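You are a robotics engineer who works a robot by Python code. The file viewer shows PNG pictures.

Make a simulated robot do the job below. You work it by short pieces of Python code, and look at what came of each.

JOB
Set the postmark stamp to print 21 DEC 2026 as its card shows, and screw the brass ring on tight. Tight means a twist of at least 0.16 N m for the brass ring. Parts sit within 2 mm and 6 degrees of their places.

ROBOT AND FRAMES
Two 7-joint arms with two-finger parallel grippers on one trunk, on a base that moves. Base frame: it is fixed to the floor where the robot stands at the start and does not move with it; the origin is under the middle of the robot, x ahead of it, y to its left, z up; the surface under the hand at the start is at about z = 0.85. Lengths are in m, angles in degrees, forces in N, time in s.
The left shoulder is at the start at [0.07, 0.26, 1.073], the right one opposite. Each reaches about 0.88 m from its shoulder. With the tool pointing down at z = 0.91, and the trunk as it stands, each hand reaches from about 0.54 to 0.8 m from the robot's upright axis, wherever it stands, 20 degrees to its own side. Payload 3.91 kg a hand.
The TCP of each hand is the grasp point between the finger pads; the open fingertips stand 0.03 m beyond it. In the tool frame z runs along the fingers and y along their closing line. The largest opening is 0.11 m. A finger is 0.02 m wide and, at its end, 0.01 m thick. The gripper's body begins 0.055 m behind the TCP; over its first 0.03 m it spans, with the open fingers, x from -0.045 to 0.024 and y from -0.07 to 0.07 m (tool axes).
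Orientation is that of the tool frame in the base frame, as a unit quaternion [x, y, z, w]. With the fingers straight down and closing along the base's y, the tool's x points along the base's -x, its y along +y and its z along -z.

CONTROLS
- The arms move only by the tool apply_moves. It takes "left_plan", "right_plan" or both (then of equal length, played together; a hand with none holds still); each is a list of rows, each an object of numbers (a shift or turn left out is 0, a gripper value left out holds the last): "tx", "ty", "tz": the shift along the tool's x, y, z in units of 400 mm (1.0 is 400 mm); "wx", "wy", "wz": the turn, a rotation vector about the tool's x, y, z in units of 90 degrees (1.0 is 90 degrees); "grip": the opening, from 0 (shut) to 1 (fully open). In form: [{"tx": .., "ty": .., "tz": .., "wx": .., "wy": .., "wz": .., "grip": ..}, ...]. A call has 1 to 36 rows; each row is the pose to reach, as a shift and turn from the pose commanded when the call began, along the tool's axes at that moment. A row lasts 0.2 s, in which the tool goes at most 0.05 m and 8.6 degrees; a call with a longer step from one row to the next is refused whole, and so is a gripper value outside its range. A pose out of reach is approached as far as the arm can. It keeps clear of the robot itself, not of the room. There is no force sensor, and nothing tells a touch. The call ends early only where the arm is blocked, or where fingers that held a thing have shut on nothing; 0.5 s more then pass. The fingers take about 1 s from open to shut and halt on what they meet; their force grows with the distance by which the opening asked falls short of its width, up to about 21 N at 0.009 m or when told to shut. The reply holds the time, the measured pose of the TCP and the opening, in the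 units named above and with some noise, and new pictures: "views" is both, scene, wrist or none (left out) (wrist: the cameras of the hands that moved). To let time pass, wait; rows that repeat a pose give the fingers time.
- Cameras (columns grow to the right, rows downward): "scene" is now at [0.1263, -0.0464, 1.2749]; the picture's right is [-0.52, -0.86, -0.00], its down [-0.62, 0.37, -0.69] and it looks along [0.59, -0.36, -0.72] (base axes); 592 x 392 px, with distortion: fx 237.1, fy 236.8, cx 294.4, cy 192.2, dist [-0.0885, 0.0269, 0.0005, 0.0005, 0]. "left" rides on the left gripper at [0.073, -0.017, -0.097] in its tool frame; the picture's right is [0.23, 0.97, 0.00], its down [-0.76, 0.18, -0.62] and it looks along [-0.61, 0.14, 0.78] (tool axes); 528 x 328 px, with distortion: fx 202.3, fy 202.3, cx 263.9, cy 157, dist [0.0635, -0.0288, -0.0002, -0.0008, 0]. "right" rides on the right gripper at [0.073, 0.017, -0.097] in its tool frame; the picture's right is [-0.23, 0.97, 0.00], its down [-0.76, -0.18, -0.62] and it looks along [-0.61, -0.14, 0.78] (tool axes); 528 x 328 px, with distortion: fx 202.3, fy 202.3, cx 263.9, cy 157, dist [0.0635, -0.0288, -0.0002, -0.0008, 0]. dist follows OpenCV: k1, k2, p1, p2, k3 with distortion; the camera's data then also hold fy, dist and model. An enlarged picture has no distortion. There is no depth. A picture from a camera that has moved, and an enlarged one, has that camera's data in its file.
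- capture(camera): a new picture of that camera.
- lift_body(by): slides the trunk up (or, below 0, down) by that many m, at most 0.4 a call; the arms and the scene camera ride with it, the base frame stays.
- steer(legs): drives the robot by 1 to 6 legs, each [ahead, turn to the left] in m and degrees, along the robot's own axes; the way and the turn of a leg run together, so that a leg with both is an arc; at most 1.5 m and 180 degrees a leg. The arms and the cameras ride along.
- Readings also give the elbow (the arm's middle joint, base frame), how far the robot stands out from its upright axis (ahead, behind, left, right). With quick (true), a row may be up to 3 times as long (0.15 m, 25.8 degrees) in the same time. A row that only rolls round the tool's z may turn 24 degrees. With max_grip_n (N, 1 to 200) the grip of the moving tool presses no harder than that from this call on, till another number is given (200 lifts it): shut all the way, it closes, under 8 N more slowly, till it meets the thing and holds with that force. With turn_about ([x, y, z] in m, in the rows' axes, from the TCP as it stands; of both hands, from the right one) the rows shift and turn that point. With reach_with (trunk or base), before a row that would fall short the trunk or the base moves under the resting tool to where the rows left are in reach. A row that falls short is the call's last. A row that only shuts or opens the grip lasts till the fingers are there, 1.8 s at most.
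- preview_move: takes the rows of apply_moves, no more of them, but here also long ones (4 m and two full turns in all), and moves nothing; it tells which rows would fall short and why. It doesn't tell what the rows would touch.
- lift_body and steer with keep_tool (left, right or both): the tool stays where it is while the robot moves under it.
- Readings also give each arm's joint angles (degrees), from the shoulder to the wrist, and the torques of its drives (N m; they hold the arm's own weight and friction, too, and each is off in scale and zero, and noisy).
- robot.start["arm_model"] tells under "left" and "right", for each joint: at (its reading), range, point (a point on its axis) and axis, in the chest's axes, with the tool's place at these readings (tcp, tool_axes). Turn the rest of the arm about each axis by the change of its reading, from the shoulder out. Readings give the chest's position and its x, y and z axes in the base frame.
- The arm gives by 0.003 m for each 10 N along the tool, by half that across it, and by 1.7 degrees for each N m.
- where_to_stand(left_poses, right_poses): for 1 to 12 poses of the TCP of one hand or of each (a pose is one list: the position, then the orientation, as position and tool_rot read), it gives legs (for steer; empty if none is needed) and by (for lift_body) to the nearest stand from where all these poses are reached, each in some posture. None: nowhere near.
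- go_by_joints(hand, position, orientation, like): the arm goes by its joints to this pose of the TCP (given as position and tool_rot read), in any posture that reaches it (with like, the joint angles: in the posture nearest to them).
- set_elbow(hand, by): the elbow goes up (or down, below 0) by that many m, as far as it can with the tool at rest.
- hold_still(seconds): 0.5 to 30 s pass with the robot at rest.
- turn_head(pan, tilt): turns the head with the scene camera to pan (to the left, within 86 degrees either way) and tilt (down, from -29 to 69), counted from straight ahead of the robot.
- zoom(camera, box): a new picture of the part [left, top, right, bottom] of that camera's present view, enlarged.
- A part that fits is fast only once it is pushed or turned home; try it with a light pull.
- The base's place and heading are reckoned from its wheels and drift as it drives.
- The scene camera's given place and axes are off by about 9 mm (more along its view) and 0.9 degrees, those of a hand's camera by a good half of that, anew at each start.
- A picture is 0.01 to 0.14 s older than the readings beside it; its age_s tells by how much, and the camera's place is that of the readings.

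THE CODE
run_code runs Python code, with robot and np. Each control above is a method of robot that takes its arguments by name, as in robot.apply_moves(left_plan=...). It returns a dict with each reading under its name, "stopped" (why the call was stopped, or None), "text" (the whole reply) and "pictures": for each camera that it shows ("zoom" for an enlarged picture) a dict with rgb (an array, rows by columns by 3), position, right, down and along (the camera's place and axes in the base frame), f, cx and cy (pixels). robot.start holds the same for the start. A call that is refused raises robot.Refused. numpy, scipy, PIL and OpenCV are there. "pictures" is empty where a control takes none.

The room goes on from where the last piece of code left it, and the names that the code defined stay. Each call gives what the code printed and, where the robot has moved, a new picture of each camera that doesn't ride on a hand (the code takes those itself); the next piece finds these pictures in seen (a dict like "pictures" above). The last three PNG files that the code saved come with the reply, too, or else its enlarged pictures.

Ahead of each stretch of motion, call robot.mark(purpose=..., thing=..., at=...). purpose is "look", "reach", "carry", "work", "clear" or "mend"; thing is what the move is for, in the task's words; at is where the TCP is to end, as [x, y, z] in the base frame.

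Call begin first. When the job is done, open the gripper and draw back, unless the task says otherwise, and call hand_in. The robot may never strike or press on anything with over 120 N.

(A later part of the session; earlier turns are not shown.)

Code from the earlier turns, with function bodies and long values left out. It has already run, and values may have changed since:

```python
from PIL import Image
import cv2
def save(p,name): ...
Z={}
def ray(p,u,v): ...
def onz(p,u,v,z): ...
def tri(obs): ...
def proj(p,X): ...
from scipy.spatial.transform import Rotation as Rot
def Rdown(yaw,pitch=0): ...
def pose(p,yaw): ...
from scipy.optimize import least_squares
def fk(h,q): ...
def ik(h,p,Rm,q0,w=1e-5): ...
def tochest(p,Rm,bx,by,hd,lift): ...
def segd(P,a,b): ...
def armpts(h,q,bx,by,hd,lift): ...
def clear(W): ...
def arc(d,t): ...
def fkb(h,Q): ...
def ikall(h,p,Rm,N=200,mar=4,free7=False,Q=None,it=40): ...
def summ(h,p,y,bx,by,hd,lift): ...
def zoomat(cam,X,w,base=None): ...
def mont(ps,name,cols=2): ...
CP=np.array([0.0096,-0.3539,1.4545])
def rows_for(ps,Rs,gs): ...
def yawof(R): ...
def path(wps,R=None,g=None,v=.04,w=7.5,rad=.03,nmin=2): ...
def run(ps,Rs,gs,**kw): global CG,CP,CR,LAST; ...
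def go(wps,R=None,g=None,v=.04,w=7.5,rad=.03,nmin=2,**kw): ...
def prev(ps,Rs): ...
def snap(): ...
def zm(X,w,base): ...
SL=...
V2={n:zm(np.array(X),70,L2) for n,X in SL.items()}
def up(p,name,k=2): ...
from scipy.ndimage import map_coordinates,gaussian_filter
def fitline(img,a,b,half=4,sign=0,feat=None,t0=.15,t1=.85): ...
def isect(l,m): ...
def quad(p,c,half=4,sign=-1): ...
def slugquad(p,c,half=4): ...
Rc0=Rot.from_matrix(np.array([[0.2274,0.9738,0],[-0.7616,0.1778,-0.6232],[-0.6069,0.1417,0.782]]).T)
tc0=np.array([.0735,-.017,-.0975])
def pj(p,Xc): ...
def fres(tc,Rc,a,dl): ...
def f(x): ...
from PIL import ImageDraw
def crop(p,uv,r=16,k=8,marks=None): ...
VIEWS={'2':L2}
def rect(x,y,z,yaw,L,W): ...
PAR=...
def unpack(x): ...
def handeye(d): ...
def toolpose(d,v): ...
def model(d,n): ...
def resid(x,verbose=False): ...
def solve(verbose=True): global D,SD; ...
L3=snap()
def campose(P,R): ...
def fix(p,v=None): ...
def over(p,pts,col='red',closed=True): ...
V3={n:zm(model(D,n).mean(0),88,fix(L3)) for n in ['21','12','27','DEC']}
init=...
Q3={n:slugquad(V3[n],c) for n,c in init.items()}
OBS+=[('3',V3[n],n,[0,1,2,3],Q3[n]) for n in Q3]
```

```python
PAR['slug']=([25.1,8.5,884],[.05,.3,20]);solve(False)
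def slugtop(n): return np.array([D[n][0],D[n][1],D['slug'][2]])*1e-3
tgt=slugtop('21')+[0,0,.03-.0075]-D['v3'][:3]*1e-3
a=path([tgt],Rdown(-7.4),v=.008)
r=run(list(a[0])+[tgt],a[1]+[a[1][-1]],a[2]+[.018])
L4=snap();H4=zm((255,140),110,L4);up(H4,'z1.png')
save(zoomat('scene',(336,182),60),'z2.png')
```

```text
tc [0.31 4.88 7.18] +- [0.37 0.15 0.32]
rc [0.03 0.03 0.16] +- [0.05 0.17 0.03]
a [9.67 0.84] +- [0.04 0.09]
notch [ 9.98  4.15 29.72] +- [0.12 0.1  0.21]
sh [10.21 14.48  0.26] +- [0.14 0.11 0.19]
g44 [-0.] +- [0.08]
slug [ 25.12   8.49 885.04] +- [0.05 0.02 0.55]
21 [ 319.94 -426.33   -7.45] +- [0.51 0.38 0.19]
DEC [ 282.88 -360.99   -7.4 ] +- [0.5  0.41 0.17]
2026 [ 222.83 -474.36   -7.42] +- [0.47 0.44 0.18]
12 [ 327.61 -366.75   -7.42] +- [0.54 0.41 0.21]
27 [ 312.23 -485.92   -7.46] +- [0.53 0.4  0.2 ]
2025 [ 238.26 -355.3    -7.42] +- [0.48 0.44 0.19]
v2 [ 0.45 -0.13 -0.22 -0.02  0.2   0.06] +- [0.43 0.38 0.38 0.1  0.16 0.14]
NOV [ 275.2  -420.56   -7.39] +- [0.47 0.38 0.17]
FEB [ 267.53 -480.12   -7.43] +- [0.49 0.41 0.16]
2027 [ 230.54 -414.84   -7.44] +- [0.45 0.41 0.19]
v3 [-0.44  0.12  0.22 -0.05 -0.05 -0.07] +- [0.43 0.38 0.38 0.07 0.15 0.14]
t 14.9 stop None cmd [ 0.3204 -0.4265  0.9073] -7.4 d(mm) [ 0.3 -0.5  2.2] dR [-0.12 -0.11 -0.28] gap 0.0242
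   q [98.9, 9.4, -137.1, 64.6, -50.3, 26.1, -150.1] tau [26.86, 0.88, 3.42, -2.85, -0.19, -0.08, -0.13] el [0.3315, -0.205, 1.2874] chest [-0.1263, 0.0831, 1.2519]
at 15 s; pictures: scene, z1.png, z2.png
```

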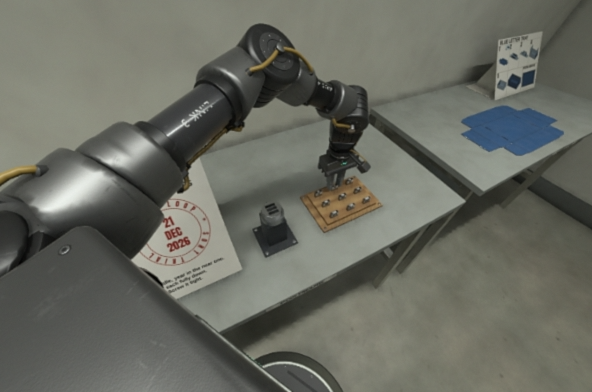

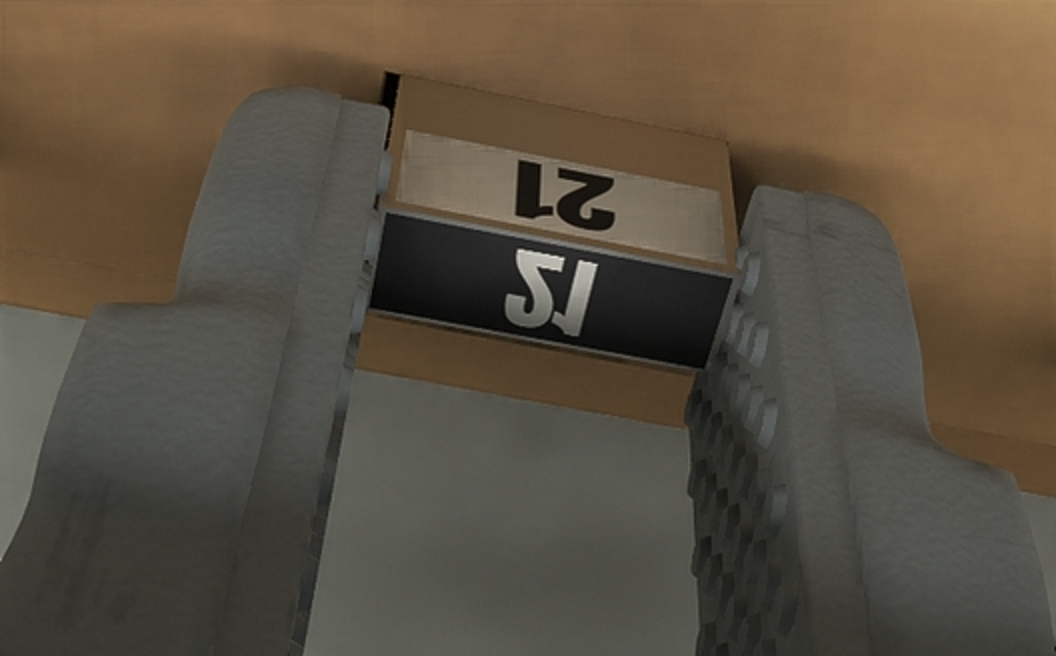

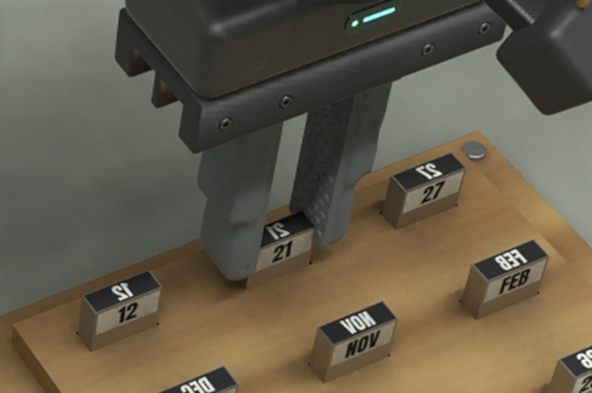

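```python
def addview(v,L,names,w=88):
    VIEWS[v]=L;out={}
    for n in names:
        p=zm(model(D,n).mean(0),w,fix(L));c=proj(fix(p),model(D,n));q=slugquad(p,c,half=4);out[n]=(p,q,c)
    return out
o=addview('4',L4,['NOV','DEC','27'])
for n,(p,q,c) in o.items(): print(n,(q-c).round(1).tolist())
O4=o
print(onz(fix(dict(Z['L1st'],CP=np.array([0.0096,-0.3539,1.4545]),CR=Rdown(-66.54))),359,197,.978))
robot.mark(purpose='carry',thing='day slug 21',at=[0.302,-0.175,1.012])
r=go([CP+[0,0,.07],[.312,-.34,1.05],[.303,-.225,1.062]],v=.04,rad=.04)
L5=snap();save(L5,'z1.png')
V5={'st':zm(np.array([.29,-.173,.978]),100,fix(L5)),'h':zm((258,125),110,L5)}
mont(list(V5.values()),'z2.png');mont([over(p,q) for p,q,c in o.values()],'z3.png')
```

```text
NOV [[-1.5, 0.7], [3.8, -1.9], [-3.2, -1.4], [-0.9, -2.3]]
DEC [[-2.3, -1.8], [3.7, -0.2], [4.0, -1.6], [-6.1, 7.1]]
27 [[0.3, 3.2], [-3.2, -1.5], [-3.1, -3.2], [-0.3, -0.8]]
[ 0.2853 -0.1807  0.978 ]
t 17.4 stop None cmd [ 0.303 -0.225  1.062] -7.4 d(mm) [-1.5 -1.4  1. ] dR [-0.01 -0.11 -0.17] gap 0.0242
   q [123.9, 36.6, -124.8, 122.9, -64.7, 15.4, -129.5] tau [18.51, -4.57, 5.82, -1.75, -0.01, -0.04, -0.16] el [0.4362, -0.0518, 1.4132] chest [-0.126, 0.0833, 1.2526]
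at 17 s; pictures: scene, z1.png, z2.png, z3.png
```

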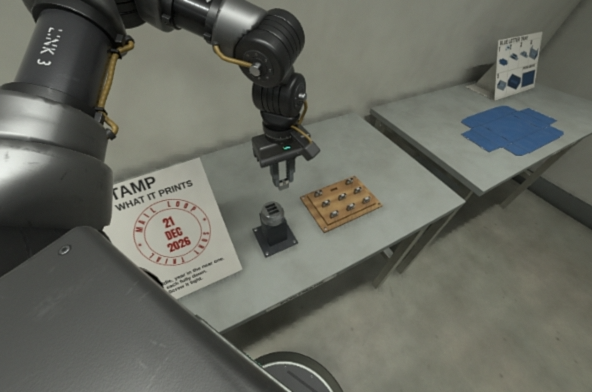

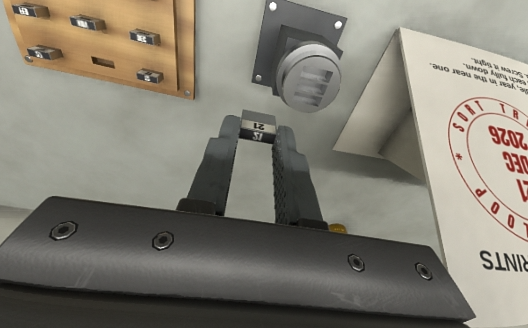

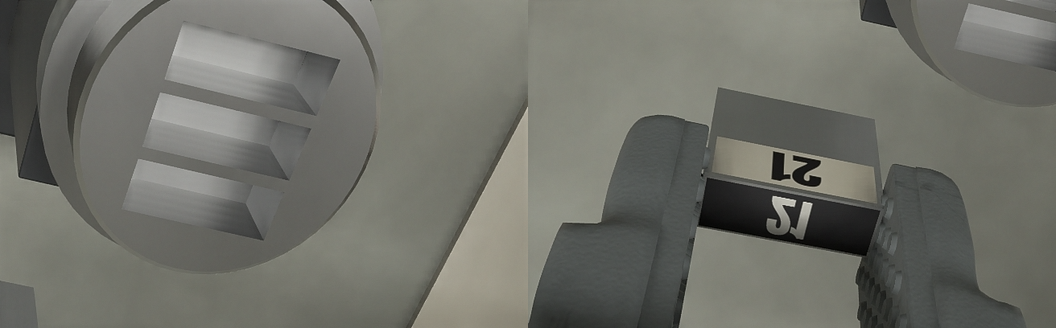

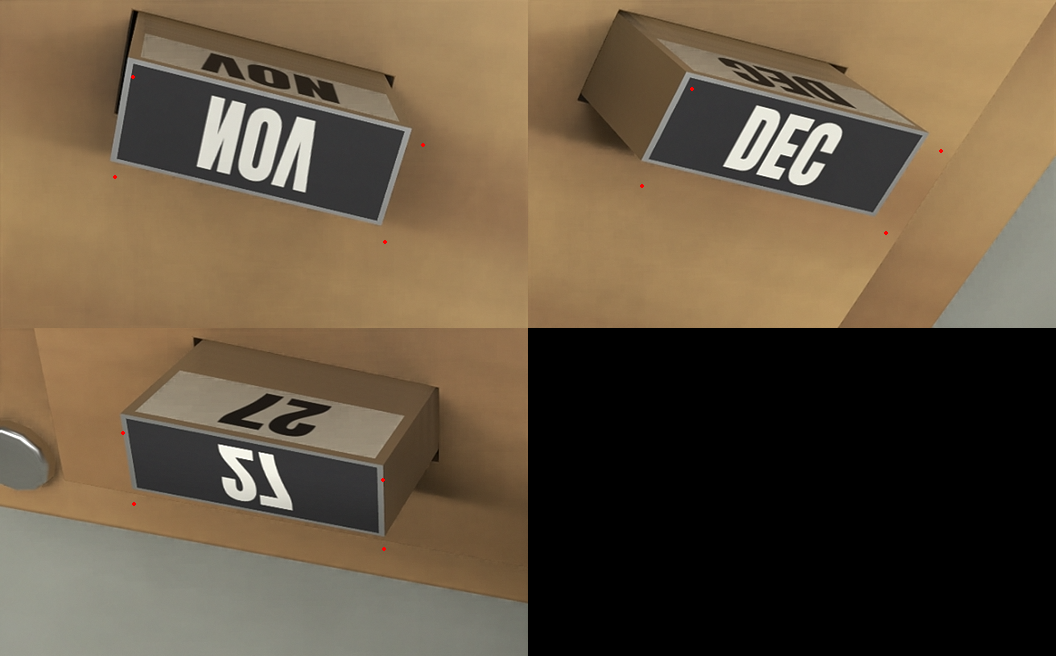

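```python
for n,c in {'NOV':[(129,58),(412,128),(381,225),(110,161)],'DEC':[(159,72),(401,132),(347,214),(113,161)],'27':[(121,86),(384,135),(383,208),(132,160)]}.items():
    OBS.append(('4',O4[n][0],n,[0,1,2,3],slugquad(O4[n][0],c)))
def rd(L):
    r=L['r'];e=(np.array(r['left_position'])-L['CP'])*1e3
    Rt=Rot.from_matrix(np.array([L['right'],L['down'],L['along']]).T)*Rc0.inv()
    e2=(L['position']-Rt.apply(tc0)-L['CP'])*1e3
    p,R,_,_=fk('left',r['left_joint angles']);C=np.array(r['chest axes']).T
    e3=(C@p+r['chest position']-L['CP'])*1e3
    return e,e2,e3,np.degrees((Rt*L['CR'].inv()).as_rotvec()),np.degrees((Rot.from_matrix(C@R)*L['CR'].inv()).as_rotvec())
def prior(v):
    e,e2,e3,w,w3=rd(VIEWS[v]);PAR['v'+v]=(list(.4*(e+e2))+list(.7*w),[.6]*3+[.15]*3)
VIEWS['5']=L5
for v in VIEWS: print(v,*[x.round(2) for x in rd(VIEWS[v])]);prior(v)
PAR['stamp']=([290,-175,978,-7.4,26.4,9.2,11.4],[30,30,30,5,2,1,1])
init={'slot-1':[(184,23),(340,59),(317,115),(164,78)],'slot0':[(159,92),(311,128),(289,180),(141,145)],'slot1':[(137,158),(281,191),(263,240),(122,208)]}
Q5={n:quad(V5['st'],c,3,0) for n,c in init.items()}
up(over(V5['st'],np.vstack(list(Q5.values()))),'z1.png');up(V5['h'],'z2.png')
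solve(False)
```

```text
2 [-0.8 -1.5  0. ] [-0.32  1.08  0.11] [-0.45  0.39  0.44] [-0.15  0.21 -0.06] [-0.14  0.22 -0.04]
3 [-2.1 -0.1  1.2] [-2.27  0.76  2.16] [-2.33  0.1   0.82] [-0.11 -0.13 -0.22] [-0.15 -0.05 -0.14]
4 [ 0.32 -0.55  2.18] [-0.38  0.13  3.42] [-1.04  0.86  1.54] [-0.14 -0.05 -0.28] [-0.07 -0.02 -0.28]
5 [-1.5 -1.4  1. ] [-0.66  1.47  2.49] [-2.28  0.56  1.77] [ 0.04 -0.14 -0.22] [-0.08 -0.01 -0.19]
tc [0.22 4.84 7.14] +- [0.31 0.14 0.29]
rc [0.01 0.06 0.15] +- [0.05 0.14 0.03]
a [9.67 0.84] +- [0.04 0.09]
notch [ 9.98  4.15 29.71] +- [0.12 0.1  0.21]
sh [10.19 14.48  0.26] +- [0.13 0.11 0.18]
g44 [-0.] +- [0.08]
slug [ 25.09   8.48 885.98] +- [0.05 0.02 0.52]
21 [ 318.66 -426.61   -7.53] +- [0.43 0.38 0.15]
DEC [ 281.76 -361.3    -7.51] +- [0.41 0.41 0.11]
2026 [ 221.63 -474.44   -7.51] +- [0.39 0.42 0.15]
12 [ 326.42 -367.12   -7.51] +- [0.45 0.41 0.17]
27 [ 310.88 -486.11   -7.53] +- [0.43 0.41 0.13]
2025 [ 237.23 -355.53   -7.51] +- [0.4  0.43 0.16]
v2 [-0.5  -0.3   0.45 -0.05  0.23 -0.04] +- [0.39 0.4  0.4  0.09 0.12 0.09]
NOV [ 274.   -420.78   -7.49] +- [0.39 0.39 0.11]
FEB [ 266.25 -480.26   -7.52] +- [0.4  0.41 0.12]
2027 [ 229.42 -414.99   -7.53] +- [0.38 0.4  0.15]
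v3 [-1.63 -0.15  0.99 -0.07 -0.09 -0.16] +- [0.36 0.38 0.37 0.06 0.11 0.09]
v4 [-0.07  0.4   2.19 -0.07 -0.05 -0.19] +- [0.36 0.38 0.37 0.07 0.13 0.09]
v5 [-0.86  0.03  1.39  0.03 -0.1  -0.15] +- [0.6  0.6  0.6  0.15 0.15 0.15]
stamp [ 290.  -175.   978.    -7.4   26.4    9.2   11.4] +- [30. 30. 30.  5.  2.  1.  1.]
at 17 s; pictures: z1.png, z2.png
```

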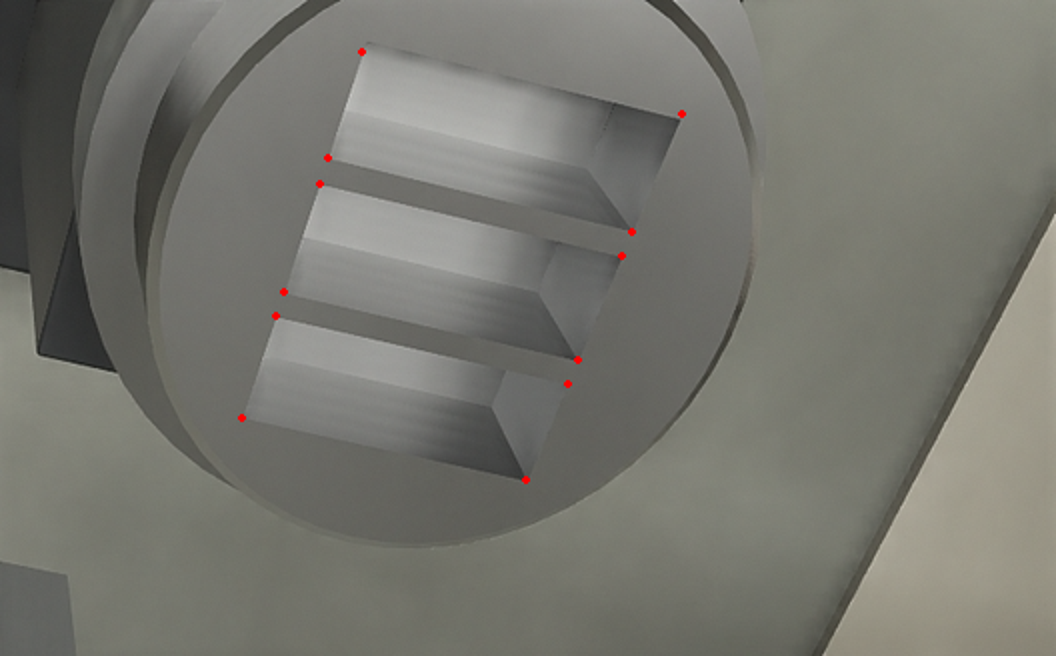

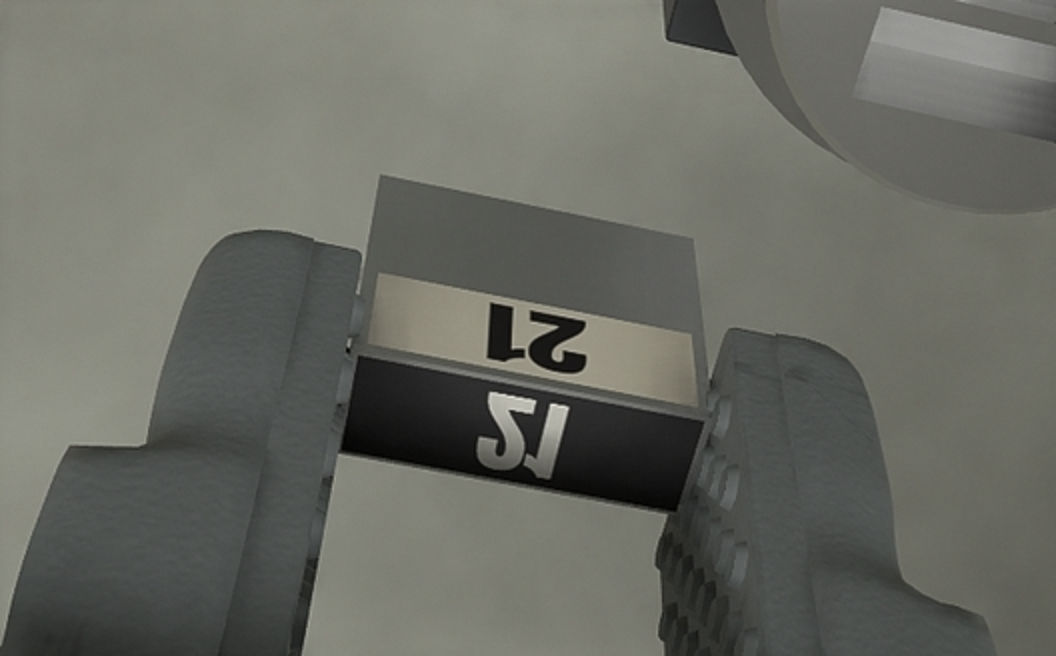

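```python
def onplane(p,u,v,P0,n):
    o,d=ray(p,u,v);return o+d*((P0-o)@n)/(d@n)
for n,tag,dk in [('21',[(179,72),(365,111),(365,147),(172,108)],[(166,114),(370,156),(353,211),(156,172)]),('27',[(180,71),(385,113),(363,147),(143,103)],[(135,108),(363,156),(362,217),(145,174)])]:
    p=fix(V3[n],'3');Rz=Rot.from_euler('z',D[n][2],degrees=True);c=slugtop(n)
    print(n,'tag',[(Rz.inv().apply(onplane(p,*uv,c+Rz.apply([-.00422,0,0]),Rz.apply([1,0,0]))-c)*1e3).round(2) for uv in quad(V3[n],tag,3,1)])
    print(n,'dark',[(Rz.inv().apply(onz(p,*uv,c[2])-c)*1e3).round(2) for uv in quad(V3[n],dk,2,-1)])
OBS+=[('5',V5['st'],'slot-1',[2,3],Q5['slot-1'][2:]),('5',V5['st'],'slot0',[0,1,2,3],Q5['slot0']),('5',V5['st'],'slot1',[0,2,3],Q5['slot1'][[0,2,3]])]
PAR['stamp']=([290,-175,978,-7.4,26.4,9.2,11.4],[30,30,30,5,.2,1,1])
import io,contextlib
def qsolve(keys):
    with contextlib.redirect_stdout(io.StringIO()): solve(False)
    for k in keys: print(k,D[k].round(2),'+-',SD[k].round(2))
qsolve(['stamp','v5'])
p=fix(V5['st'],'5')
for n,uv in [('slot-1',(294,84)),('slot0',(269,146)),('slot1',(245.5,203))]:
    c=model(D,n)[2];s=least_squares(lambda z:proj(p,c-[0,0,z[0]])[0]-uv,[.01]);print('depth',s.x,s.fun)
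print('rack hole',np.linalg.norm(tri([(fix(V2['NOV'],'2'),184,84.5),(fix(V3['NOV'],'3'),149,54)])[0]-tri([(fix(V2['NOV'],'2'),356,125),(fix(V3['NOV'],'3'),395,117)])[0]))
for n in ['12','DEC','NOV','27']:
    V5[n]=zm(model(D,n).mean(0),60,fix(L5,'5'))
V5['hole']=zm(slugtop('21')-[0,0,.018],60,fix(L5,'5'));V5['stw']=zm((305,62),190,L5)
mont([over(V5[n],proj(fix(V5[n],'5'),model(D,n))) for n in ['12','DEC','NOV','27']]+[V5['hole'],V5['stw']],'z1.png')
```

```text
21 tag [array([ -4.22, -11.52, -11.03]), array([ -4.22,  11.56, -11.11]), array([-4.22, 11.54, -1.1 ]), array([ -4.22, -11.51,  -1.05])]
21 dark [array([ -3.83, -12.  ,   0.  ]), array([-3.88, 12.01,  0.  ]), array([ 3.91, 12.01,  0.  ]), array([  3.95, -11.99,   0.  ])]
27 tag [array([ -4.22, -11.58, -11.  ]), array([ -4.22,  11.43, -11.08]), array([-4.22, 11.41, -1.09]), array([ -4.22, -11.6 ,  -1.  ])]
27 dark [array([ -3.82, -12.05,   0.  ]), array([-3.86, 11.92,  0.  ]), array([ 3.93, 11.98,  0.  ]), array([  3.96, -12.05,   0.  ])]
stamp [ 287.4  -179.24  973.83   -7.42   26.4     9.16   11.26] +- [0.83 0.74 1.57 0.19 0.2  0.09 0.1 ]
v5 [-0.86  0.03  1.4   0.03 -0.1  -0.15] +- [0.6  0.6  0.6  0.15 0.15 0.15]
depth [0.0161] [-0.5682  0.4133]
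depth [0.016] [-0.3036  0.1788]
depth [0.0163] [-0.2488  0.1212]
rack hole 0.026313335198879313
at 17 s; pictures: z1.png
```

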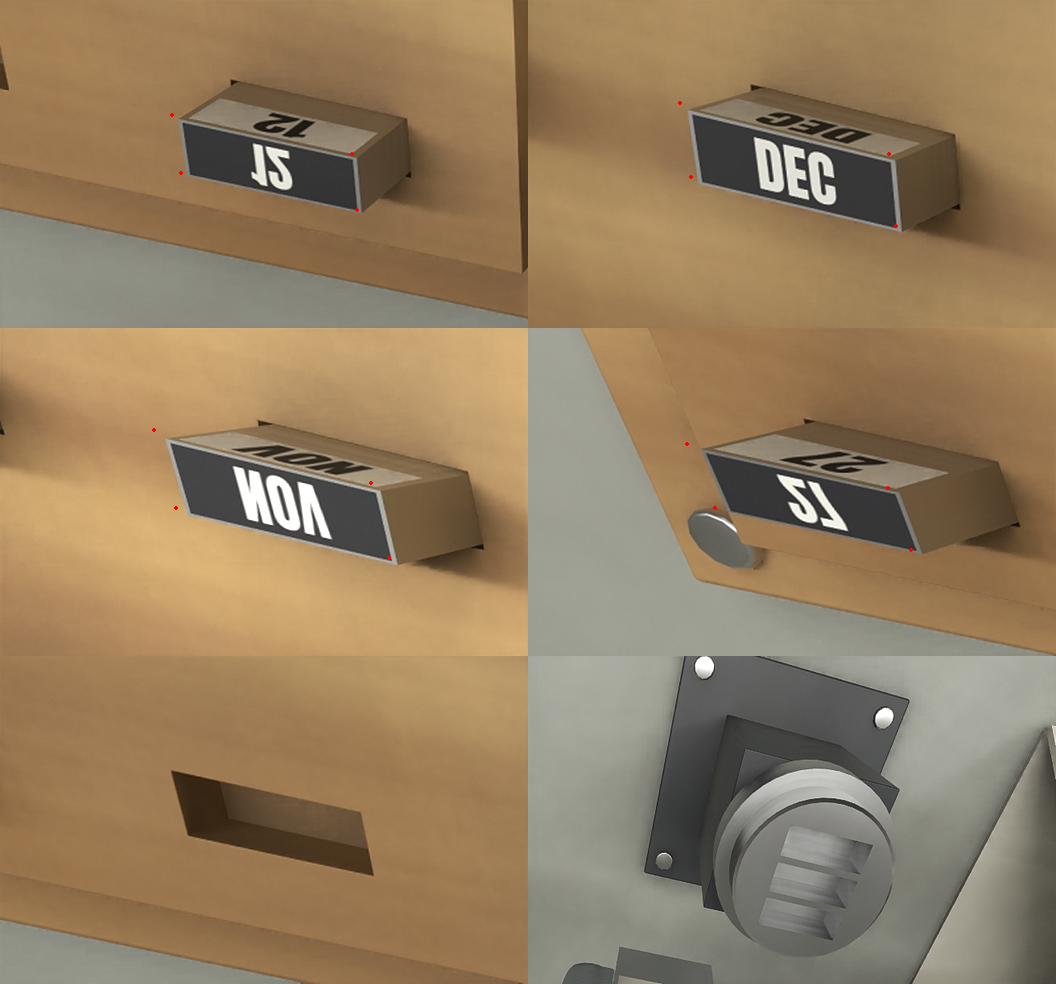

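```python
for n,c in {'12':[(180,120),(357,157),(361,213),(188,175)],'DEC':[(160,110),(368,159),(374,232),(170,183)],'NOV':[(165,111),(381,162),(398,237),(186,186)],'27':[(174,121),(372,163),(393,226),(200,186)]}.items():
    OBS.append(('5',V5[n],n,[0,1,2,3],slugquad(V5[n],c)))
qsolve(['tc','rc','slug','stamp','v2','v3','v4','v5','DEC','2026'])
q=quad(V5['hole'],[(171,114),(361,156),(374,220),(188,179)],3,-1);P=np.array([onz(fix(V5['hole'],'5'),*uv,D['slug'][2]*1e-3-.018) for uv in q]);print('hole',P.mean(0),np.linalg.norm(P-np.roll(P,-1,0),axis=1)*1e3,D['21'])
WS=8.45
def slugedges(H):
    w=WS/2;E=[]
    T=np.array([[-w,-11.5,-11.05],[-w,11.5,-11.05],[-w,11.5,-1.05],[-w,-11.5,-1.05]]);K=np.array([[-3.85,-12,0],[-3.85,12,0],[3.93,12,0],[3.93,-12,0]])
    for i in range(4): E.append((T[i],T[(i+1)%4],1))
    for i in (0,1,2): E.append((K[i],K[(i+1)%4],-1))
    E.append((np.array([-w,-12.5,-H]),np.array([-w,12.5,-H]),0));E.append((np.array([-w,-12.5,-H]),np.array([-w,-12.5,-13]),0));E.append((np.array([-w,12.5,-H]),np.array([-w,12.5,-13]),0))
    return E
def pjt(p,X):
    tc,Rc=handeye(D);return pj(p,Rc.inv().apply(Rdown(0).inv().apply(np.atleast_2d(X)*1e-3)-tc))
# poses are in the level hand frame (x ahead, y left, z up, origin TCP), mm and degrees
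def xf(x,X): return Rot.from_rotvec(np.radians(x[3:6])).apply(X)+x[:3]
def edgefit(p,efun,x0,sig,halves=(5,3,2,1.5),m0=None):
    img=gaussian_filter(p['rgb'].astype(float).mean(2),.7);x=np.array(x0,float);m0=np.array(x0 if m0 is None else m0,float)
    for h in halves:
        Ls=[]
        for a,b,sg in efun(x):
            uv=pjt(p,xf(x,np.array([a,b])));l=fitline(img,uv[0],uv[1],h,sg,t0=.1,t1=.9);Ls.append([l[0]*.8+l[1]*.2,l[0]*.2+l[1]*.8])
        def f(y):
            out=[]
            for (a,b,sg),l in zip(efun(y),Ls):
                uv=pjt(p,xf(y,np.array([a,b])));d=uv[1]-uv[0];n=np.array([-d[1],d[0]])/np.linalg.norm(d)
                out+=[(l[0]-uv[0])@n/.3,(l[1]-uv[0])@n/.3]
            return np.array(out)
        def g(y):
            e=f(y);return np.r_[np.sign(e)*2*np.sqrt(np.log1p((e/2)**2)),(y-m0)/sig]
        s=least_squares(g,x);x=s.x
    return x,np.sqrt(np.diag(np.linalg.inv(s.jac.T@s.jac))),f(x)*.3
def drawE(p,items,name=None):
    I=Image.fromarray(p['rgb']).resize((1056,656),Image.BICUBIC);d=ImageDraw.Draw(I)
    for x,E,col in items:
        for a,b,sg in E:
            for u,v in (pjt(p,xf(x,np.linspace(a,b,6)))+.5)*2-.5: d.ellipse([u-1,v-1,u+1,v+1],fill=col)
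    if name: I.save(name)
    return np.array(I)
p=V5['h'];w=WS/2
uv=np.array([(378,272),(691,333),(697,406),(368,343),(358,355),(703,419),(677,511),(380,175),(693,239)])/2-.25
def f(x):
    X=np.array([[-w,-11.5,-11.05],[-w,11.5,-11.05],[-w,11.5,-1.05],[-w,-11.5,-1.05],[-3.85,-12,0],[-3.85,12,0],[3.93,12,0],[-w,-12.5,-x[6]],[-w,12.5,-x[6]]])
    return (pjt(p,xf(x,X))-uv).ravel()
x0=least_squares(f,[0,0,-23,0,0,0,28]).x;print(x0)
xh,sd,e=edgefit(p,lambda x:slugedges(x[6]),x0,np.array([3,3,3,3,3,3,3]),(3,2,1.5));print(xh,sd,e.round(1))
drawE(p,[(xh,slugedges(xh[6]),'red')],'z1.png')
```

```text
tc [0.13 4.87 7.06] +- [0.25 0.14 0.25]
rc [0.03 0.11 0.16] +- [0.04 0.1  0.03]
slug [ 25.07   8.47 885.95] +- [0.04 0.02 0.5 ]
stamp [ 286.94 -179.29  974.2    -7.44   26.4     9.16   11.26] +- [0.65 0.56 1.51 0.13 0.2  0.09 0.1 ]
v2 [-0.29 -0.33  0.26 -0.03  0.23 -0.06] +- [0.36 0.36 0.35 0.09 0.11 0.08]
v3 [-1.5  -0.18  0.79 -0.06 -0.05 -0.18] +- [0.33 0.34 0.35 0.06 0.1  0.07]
v4 [ 0.03  0.37  2.03 -0.05 -0.06 -0.21] +- [0.33 0.34 0.35 0.06 0.13 0.07]
v5 [-1.34  0.11  1.94 -0.07 -0.11 -0.19] +- [0.42 0.41 0.45 0.07 0.1  0.07]
DEC [ 281.88 -361.34   -7.54] +- [0.36 0.33 0.1 ]
2026 [ 221.73 -474.39   -7.54] +- [0.37 0.39 0.14]
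hole [ 0.3186 -0.4266  0.8679] [26.2379  9.443  26.2054  9.3904] [ 318.6805 -426.63     -7.5581]
[ -1.6078   0.0528 -23.7476  -0.4821   0.1008   0.324   26.2607]
[ -1.8885  -0.0113 -23.1758  -0.5811   0.1381   0.0895  26.3883] [0.0941 0.0313 0.1548 0.1169 0.2183 0.1413 0.185 ] [-0.1  0.1 -0.1 -0.1  0.   0.   0.1  0.2 -0.  -0.1  0.2  0.3 -0.1 -1.2 -0.   0.   0.   0.2 -0.  -0.1]
at 17 s; pictures: z1.png
```

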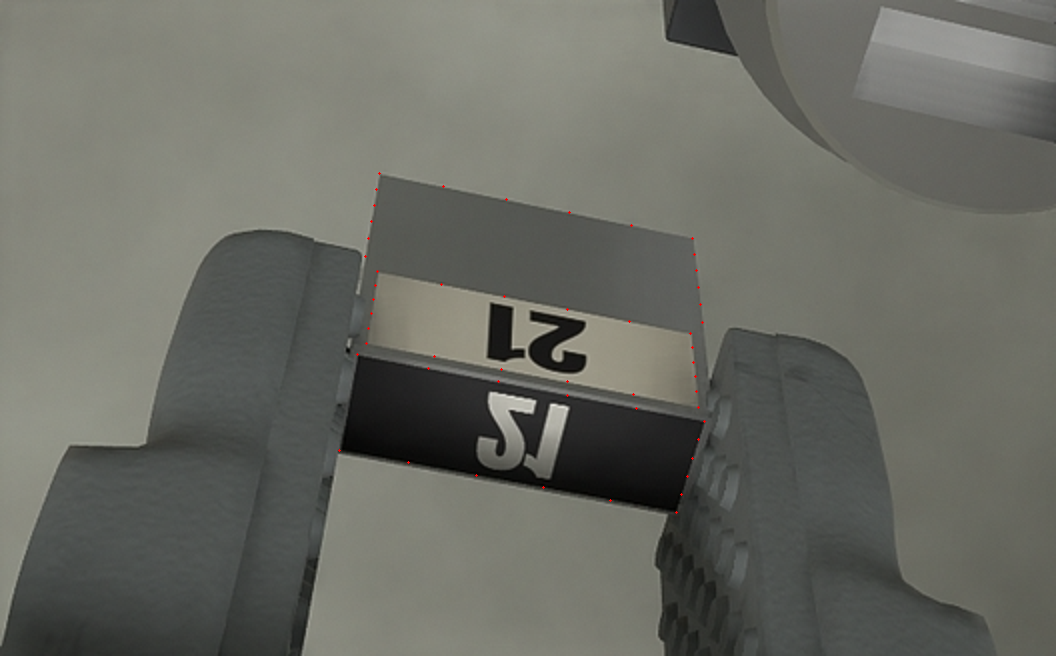

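```python
PL={'p0':(272.5,6),'p1':(338,24),'p2':(258.5,78)}
for n,uv in PL.items(): V5[n]=zm(uv,50,L5)
r=go([[.301,-.185,1.045],[.301,-.1808,1.0305]],Rdown(-7.3),v=.025,rad=.015)
L6=snap();VIEWS['6']=L6;prior('6');qsolve(['v6']);save(L6,'z1.png')
V6={'st':zm(D['stamp'][:3]*1e-3,100,fix(L6,'6')),'h':zm((258,125),110,L6)}
for n in ['12','DEC','NOV','27']:
    V6[n]=zm(model(D,n).mean(0),60,fix(L6,'6')) if proj(fix(L6,'6'),model(D,n))[:,0].min()>0 else None
V6['stw']=zm((258,62),190,L6)
mont([over(V6['st'],np.vstack([proj(fix(V6['st'],'6'),model(D,'slot%d'%k)) for k in (-1,0,1)])),V6['stw']]+[over(V6[n],proj(fix(V6[n],'6'),model(D,n))) for n in ['12','DEC','NOV','27'] if V6[n]],'z2.png')
Z['S6']=zoomat('scene',(271,203),50);Image.fromarray(Z['S6']['rgb']).resize((1184,786),Image.BICUBIC).save('z3.png')
```

```text
t 18.6 stop None cmd [ 0.301  -0.1808  1.0305] -7.3 d(mm) [-1.3 -0.9  1.2] dR [ 0.    0.   -0.27] gap 0.0242
   q [121.2, 40.9, -125.9, 131.8, -64.3, 8.1, -125.7] tau [18.23, -3.32, 5.06, -0.46, -0.02, -0.11, -0.15] el [0.4602, -0.0331, 1.3941] chest [-0.126, 0.083, 1.2526]
v6 [-0.95  0.37  0.95 -0.11 -0.05 -0.28] +- [0.6  0.6  0.6  0.15 0.15 0.15]
at 19 s; pictures: scene, z1.png, z2.png, z3.png
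```

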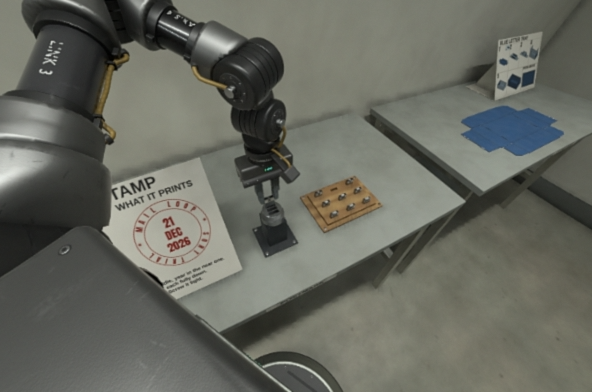

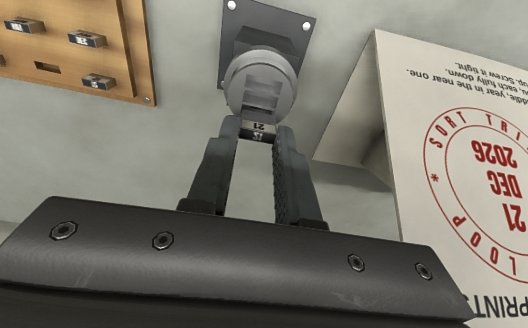

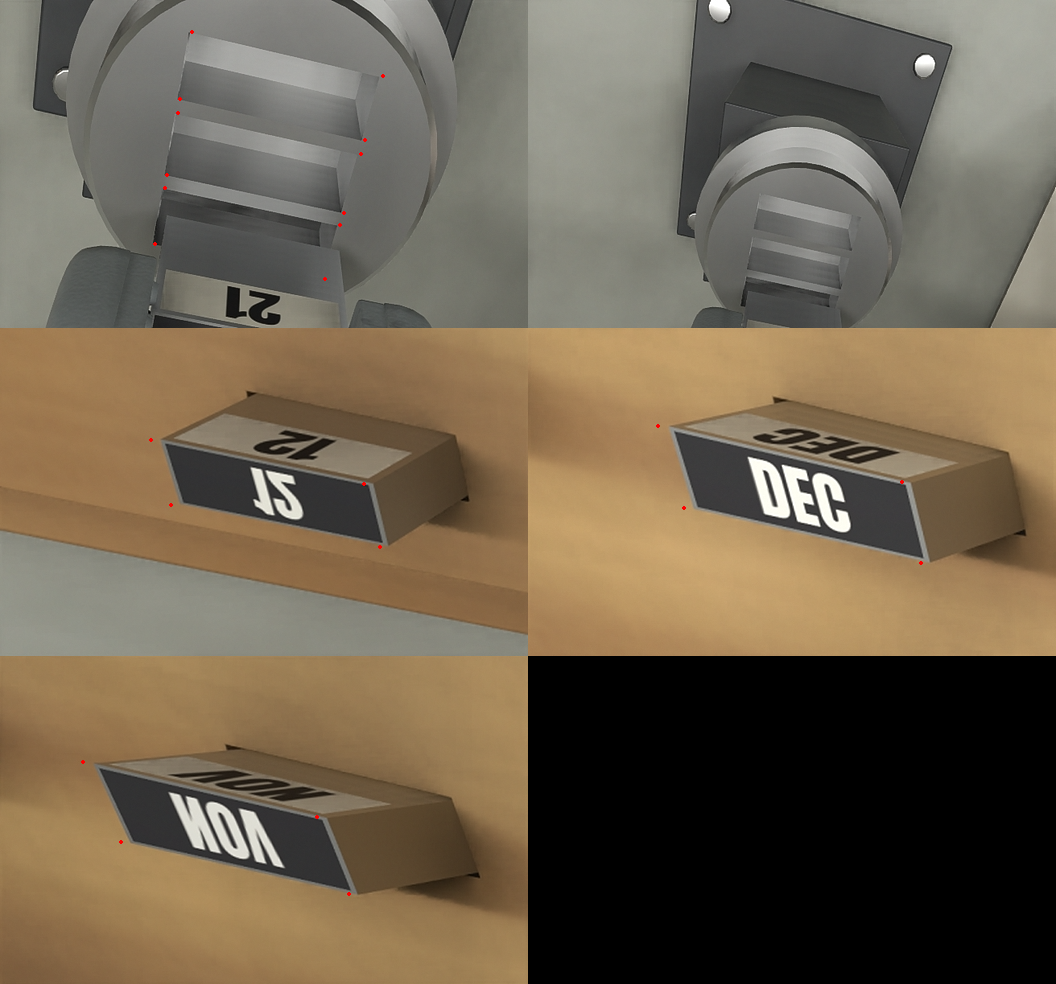

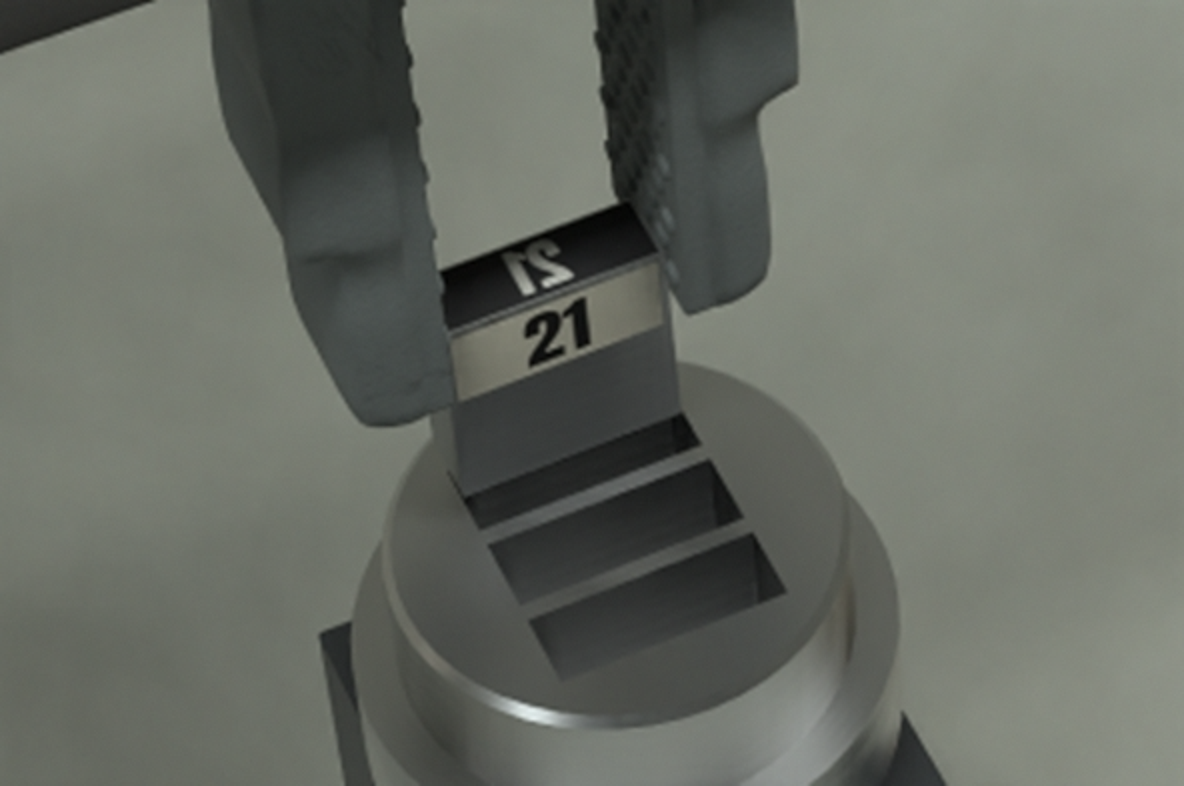

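```python
for n,c in {'12':[(161,111),(373,156),(388,217),(181,174)],'DEC':[(141,98),(383,155),(402,234),(167,180)],'NOV':[(95,108),(327,162),(359,238),(132,187)]}.items():
    OBS.append(('6',V6[n],n,[0,1,2,3],slugquad(V6[n],c)))
for n,uv in {'p0':(231,5),'p1':(306,26),'p2':(221,82)}.items(): V6[n]=zm(uv,50,L6)
def enh(p,lo=50,hi=170): return np.clip((p['rgb'].astype(float)-lo)/(hi-lo)*255,0,255).astype(np.uint8)
up(enh(V6['st']),'z1.png')
mont([V5['p0'],V6['p0'],V5['p1'],V6['p1'],V5['p2'],V6['p2']],'z2.png')
```

```text
at 19 s; pictures: z1.png, z2.png
```

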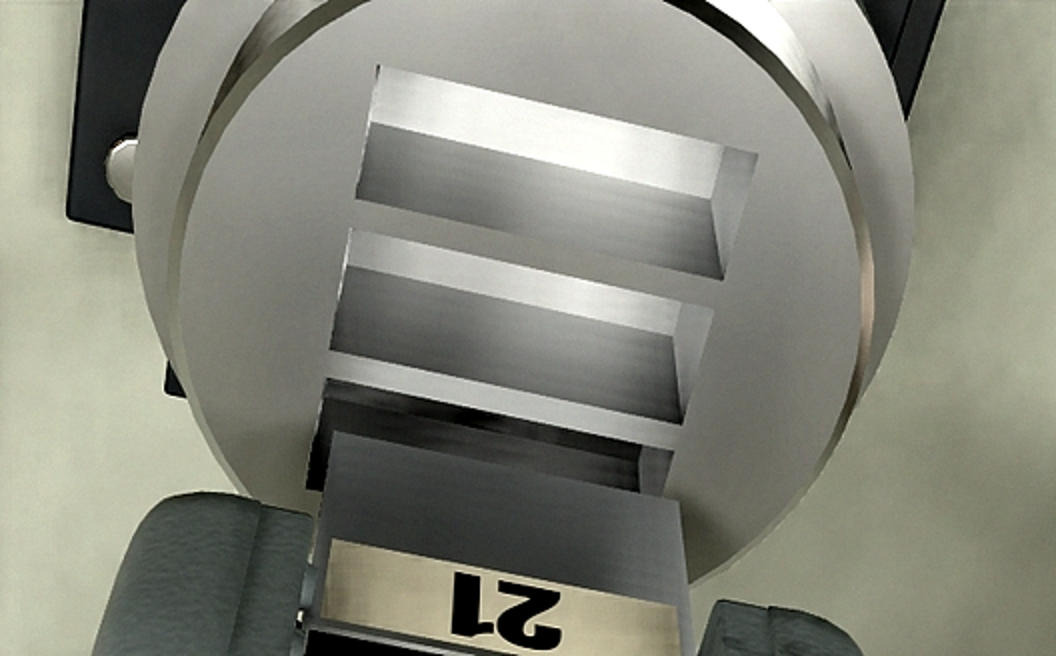

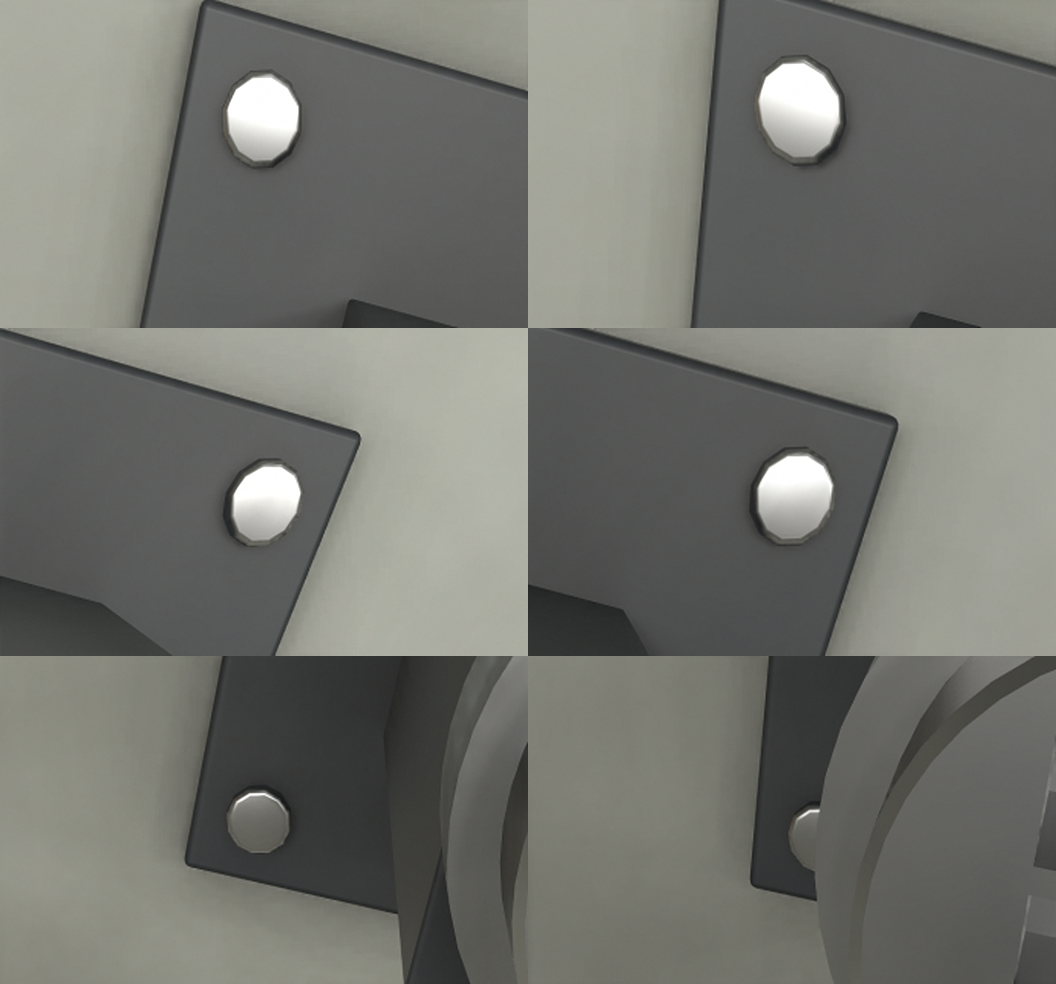

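```python
def blob(p,thr=135):
    g=p['rgb'].astype(float).mean(2);n,lab,st,c=cv2.connectedComponentsWithStats((g>thr).astype(np.uint8))
    k=lab[np.unravel_index(gaussian_filter(g,6).argmax(),g.shape)];return c[k]
for n in ('p0','p1'):
    PAR[n]=(list(onz(fix(V5[n],'5'),*blob(V5[n]),.855)*1e3),[30]*3)
    OBS+=[('5',V5[n],n,[0],blob(V5[n])[None]),('6',V6[n],n,[0],blob(V6[n])[None])]
OBS=[o for o in OBS if not o[2].startswith('slot')]
LOBS=[]
def addlines(v,p,n,c,spec,half=2.5):
    img=gaussian_filter(p['rgb'].astype(float).mean(2),.7);c=np.array(c,float)
    for i,sg,t0,t1 in spec:
        a,b=fitline(img,c[i],c[(i+1)%4],half,sg,t0=t0,t1=t1)
        ts=[(t0+t1)/2] if (t1-t0)*np.linalg.norm(b-a)<70 else [t0+.15*(t1-t0),(t0+t1)/2,t1-.15*(t1-t0)]
        LOBS.append((v,p,n,i,np.array([a+(b-a)*t for t in ts])))
h=lambda c:np.array(c)/2-.25
addlines('6',V6['st'],'slot-1',h([(379,65),(758,154),(723,280),(356,198)]),[(0,1,.1,.85),(1,1,.5,.9),(2,-1,.6,.95),(2,-1,.02,.15),(3,1,.6,.9)])
addlines('6',V6['st'],'slot0',h([(352,228),(714,310),(681,425),(329,348)]),[(0,1,.1,.85),(1,1,.1,.9),(2,-1,.1,.9),(3,1,.7,.95)])
addlines('6',V6['st'],'slot1',h([(326,378),(674,452),(643,560),(306,489)]),[(0,-1,.1,.9),(1,-1,.05,.35),(3,-1,.05,.6),(2,-1,.965,.99)])
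addlines('5',V5['st'],'slot-1',[(183,21),(340,60),(317,115),(164,78)],[(0,-1,.75,.95),(1,-1,.1,.9),(2,1,.4,.95),(3,1,.1,.7)])
addlines('5',V5['st'],'slot0',Q5['slot0'],[(0,1,.05,.65),(1,-1,.55,.9),(2,1,.4,.95),(3,1,.1,.9)])
addlines('5',V5['st'],'slot1',Q5['slot1'],[(0,1,.05,.65),(1,-1,.55,.9),(2,1,.4,.95),(3,1,.1,.9)])
resid0=resid
def resid(x,verbose=False):
    out=[resid0(x,False)];d=unpack(x);tc,Rc=handeye(d)
    for v,p,n,i,pts in LOBS:
        P,R=toolpose(d,v);uv=pj(p,Rc.inv().apply(R.inv().apply(model(d,n)[[i,(i+1)%4]]-P)-tc));t=uv[1]-uv[0]
        e=(pts-uv[0])@np.array([-t[1],t[0]])/np.linalg.norm(t);out.append(e/.4)
        if verbose: print(v,n,i,e.round(2))
    return np.concatenate(out)
PAR['stamp']=([287,-179,975,-7.4,26.2,9.1,11.2],[30,30,30,5,2,1,1])
qsolve(['tc','rc','slug','stamp','v5','v6','p0','p1']);resid(np.concatenate([D[k] for k in PAR]),True)
print(np.linalg.norm(D['p0']-D['p1']))
xh6,sd,e=edgefit(V6['h'],lambda x:slugedges(x[6]),xh,np.array([3,3,3,3,3,3,3]),(3,2,1.5));print(xh6,sd,e.round(1))
def inhand(v,X):
    P,R=toolpose(D,v);return (R*Rdown(0).inv()).inv().apply(X-P)*1e3
print('slot',inhand('6',model(D,'slot1').mean(0)),'slug bottom',xf(xh6,[0,0,-xh6[6]]),xf(xh,[0,0,-xh[6]]))
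```

```text
tc [0.24 4.87 7.14] +- [0.22 0.13 0.24]
rc [0.02 0.05 0.16] +- [0.04 0.09 0.03]
slug [ 25.08   8.48 885.68] +- [0.04 0.02 0.48]
stamp [ 285.54 -180.22  978.12   -7.53   25.74    8.95   11.  ] +- [0.41 0.39 0.62 0.1  0.09 0.04 0.04]
v5 [-1.5   0.28  1.88 -0.06 -0.13 -0.19] +- [0.34 0.35 0.37 0.06 0.09 0.06]
v6 [-1.   -0.04  1.45 -0.09 -0.09 -0.31] +- [0.35 0.38 0.37 0.06 0.09 0.06]
p0 [ 239.43 -215.54  856.57] +- [0.36 0.37 0.85]
p1 [ 249.9  -134.94  858.58] +- [0.42 0.54 1.26]
6 slot-1 0 [0.2  0.11 0.01]
6 slot-1 1 [-0.13]
6 slot-1 2 [-0.1]
6 slot-1 2 [0.13]
6 slot-1 3 [-0.09]
6 slot0 0 [ 0.04 -0.01 -0.06]
6 slot0 1 [-0.61]
6 slot0 2 [0.17 0.09 0.02]
6 slot0 3 [-0.32]
6 slot1 0 [ 0.02 -0.01 -0.05]
6 slot1 1 [0.21]
6 slot1 3 [-0.04]
6 slot1 2 [0.13]
5 slot-1 0 [-0.18]
5 slot-1 1 [-0.42]
5 slot-1 2 [ 0.04  0.01 -0.01]
5 slot-1 3 [0.13]
5 slot0 0 [-0.   -0.04 -0.08]
5 slot0 1 [0.49]
5 slot0 2 [-0.03 -0.07 -0.11]
5 slot0 3 [0.22]
5 slot1 0 [ 0.06  0.   -0.05]
5 slot1 1 [0.64]
5 slot1 2 [-0.02 -0.11 -0.19]
5 slot1 3 [0.21]
81.2989520654391
[ -1.8516   0.0044 -23.2556  -0.5605   0.1119   0.1173  26.4001] [0.0931 0.0308 0.1527 0.1199 0.2188 0.1416 0.1857] [-0.   0.1 -0.1 -0.   0.   0.   0.1  0.2 -0.1 -0.1  0.2  0.2 -0.  -1.1 -0.   0.   0.3 -0.  -0.1 -0.1]
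slot [ -3.5028  -1.2101 -53.8188] slug bottom [ -1.9029  -0.2539 -49.6544] [ -1.9519  -0.279  -49.5627]
at 19 s; pictures: none, as the robot has not moved
```

```python
Z['S6r']=zoomat('scene',(338,203),70);SC=Z['S6']
def fixs(p,x):
    M=Rot.from_rotvec(np.radians(x[3:6])).apply([p['right'],p['down'],p['along']]);q=dict(p);q.update(position=p['position']+x[:3]*1e-3,right=M[0],down=M[1],along=M[2]);return q
so=[(SC,model(D,'slot-1'),h([(786,591),(563,683),(528,621),(753,533)])),(SC,model(D,'slot0'),h([(744,517),(520,605),(487,544),(711,459)])),(SC,model(D,'slot1')[:2],h([(702,444),(479,530)]))]
for n,c in {'NOV':[(795,638),(653,690),(636,657),(771,603)],'12':[(327,574),(181,626),(164,593),(305,540)],'FEB':[(1101,513),(966,565),(941,532),(1072,479)],'27':[(933,337),(803,384),(781,353),(908,305)]}.items():
    p=dict(Z['S4']);p.update({k:SC[k] for k in('position','right','down','along')});so.append((p,model(D,n),slugquad(p,h(c),2)))
def f(x): return np.r_[np.concatenate([(proj(fixs(p,x),X)-uv).ravel()*(2 if i<3 else 1) for i,(p,X,uv) in enumerate(so)]),x[:3]/9,x[3:]/1]
s=least_squares(f,np.zeros(6));XS=s.x;print(XS,s.fun.round(1))
ps=fixs(SC,XS);ph=fix(V6['h'],'6');w=WS/2
img=gaussian_filter(SC['rgb'].astype(float).mean(2),.7)
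l=fitline(img,*h([(465,498),(681,413)]),2,-1);l2=fitline(img,*h([(479,530),(702,444)]),2,1)
print(l,l2,proj(ps,model(D,'slot1')[:2]))
Rs=Rot.from_euler('z',D['stamp'][3],degrees=True)
for sy,uv in ((1,l[0]),(-1,l[1])):
    X,e=tri([(ps,*uv),(ph,*pjt(V6['h'],xf(xh6,[-w,sy*12.5,-xh6[6]]))[0])]);print(Rs.inv().apply(X-model(D,'slot1').mean(0))*1e3,e,inhand('6',X),xf(xh6,[-w,sy*12.5,-xh6[6]]))
```

```text
[  1.0293  -9.6914 -14.5562  -0.1464   0.5963   0.0775] [ 1.8  1.2 -1.7 -1.  -0.3 -1.3 -0.5 -1.5  0.5  0.7  0.   0.5  0.1  0.6 -0.9 -0.6  0.2  0.9  0.7  0.7  1.6  2.6  2.8  2.2 -1.4 -3.1 -3.  -2.5 -0.5
 -0.4  0.4 -0.6  1.   0.   0.1  0.5 -1.3 -0.2  0.1 -0.9  1.   0.2 -0.3  0.9 -1.  -0.   0.2 -0.5  0.8  0.2  0.   0.9  0.1 -1.1 -1.6 -0.1  0.6  0.1]
(array([231.9658, 248.0277]), array([340.1483, 205.9915])) (array([239.3069, 264.8974]), array([350.8226, 221.9383])) [[350.8645 222.1987]
 [239.577  265.099 ]]
[-2.6435 13.4561  4.0498] [0.0, 0.0] [ -6.1592  12.2363 -49.7453] [ -6.1536  12.2369 -49.7683]
[ -2.456  -11.5332   3.9886] [0.0, 0.0] [ -5.9351 -12.7526 -49.8425] [ -6.1022 -12.7619 -49.5238]
at 19 s; pictures: 117_zoom.png
```

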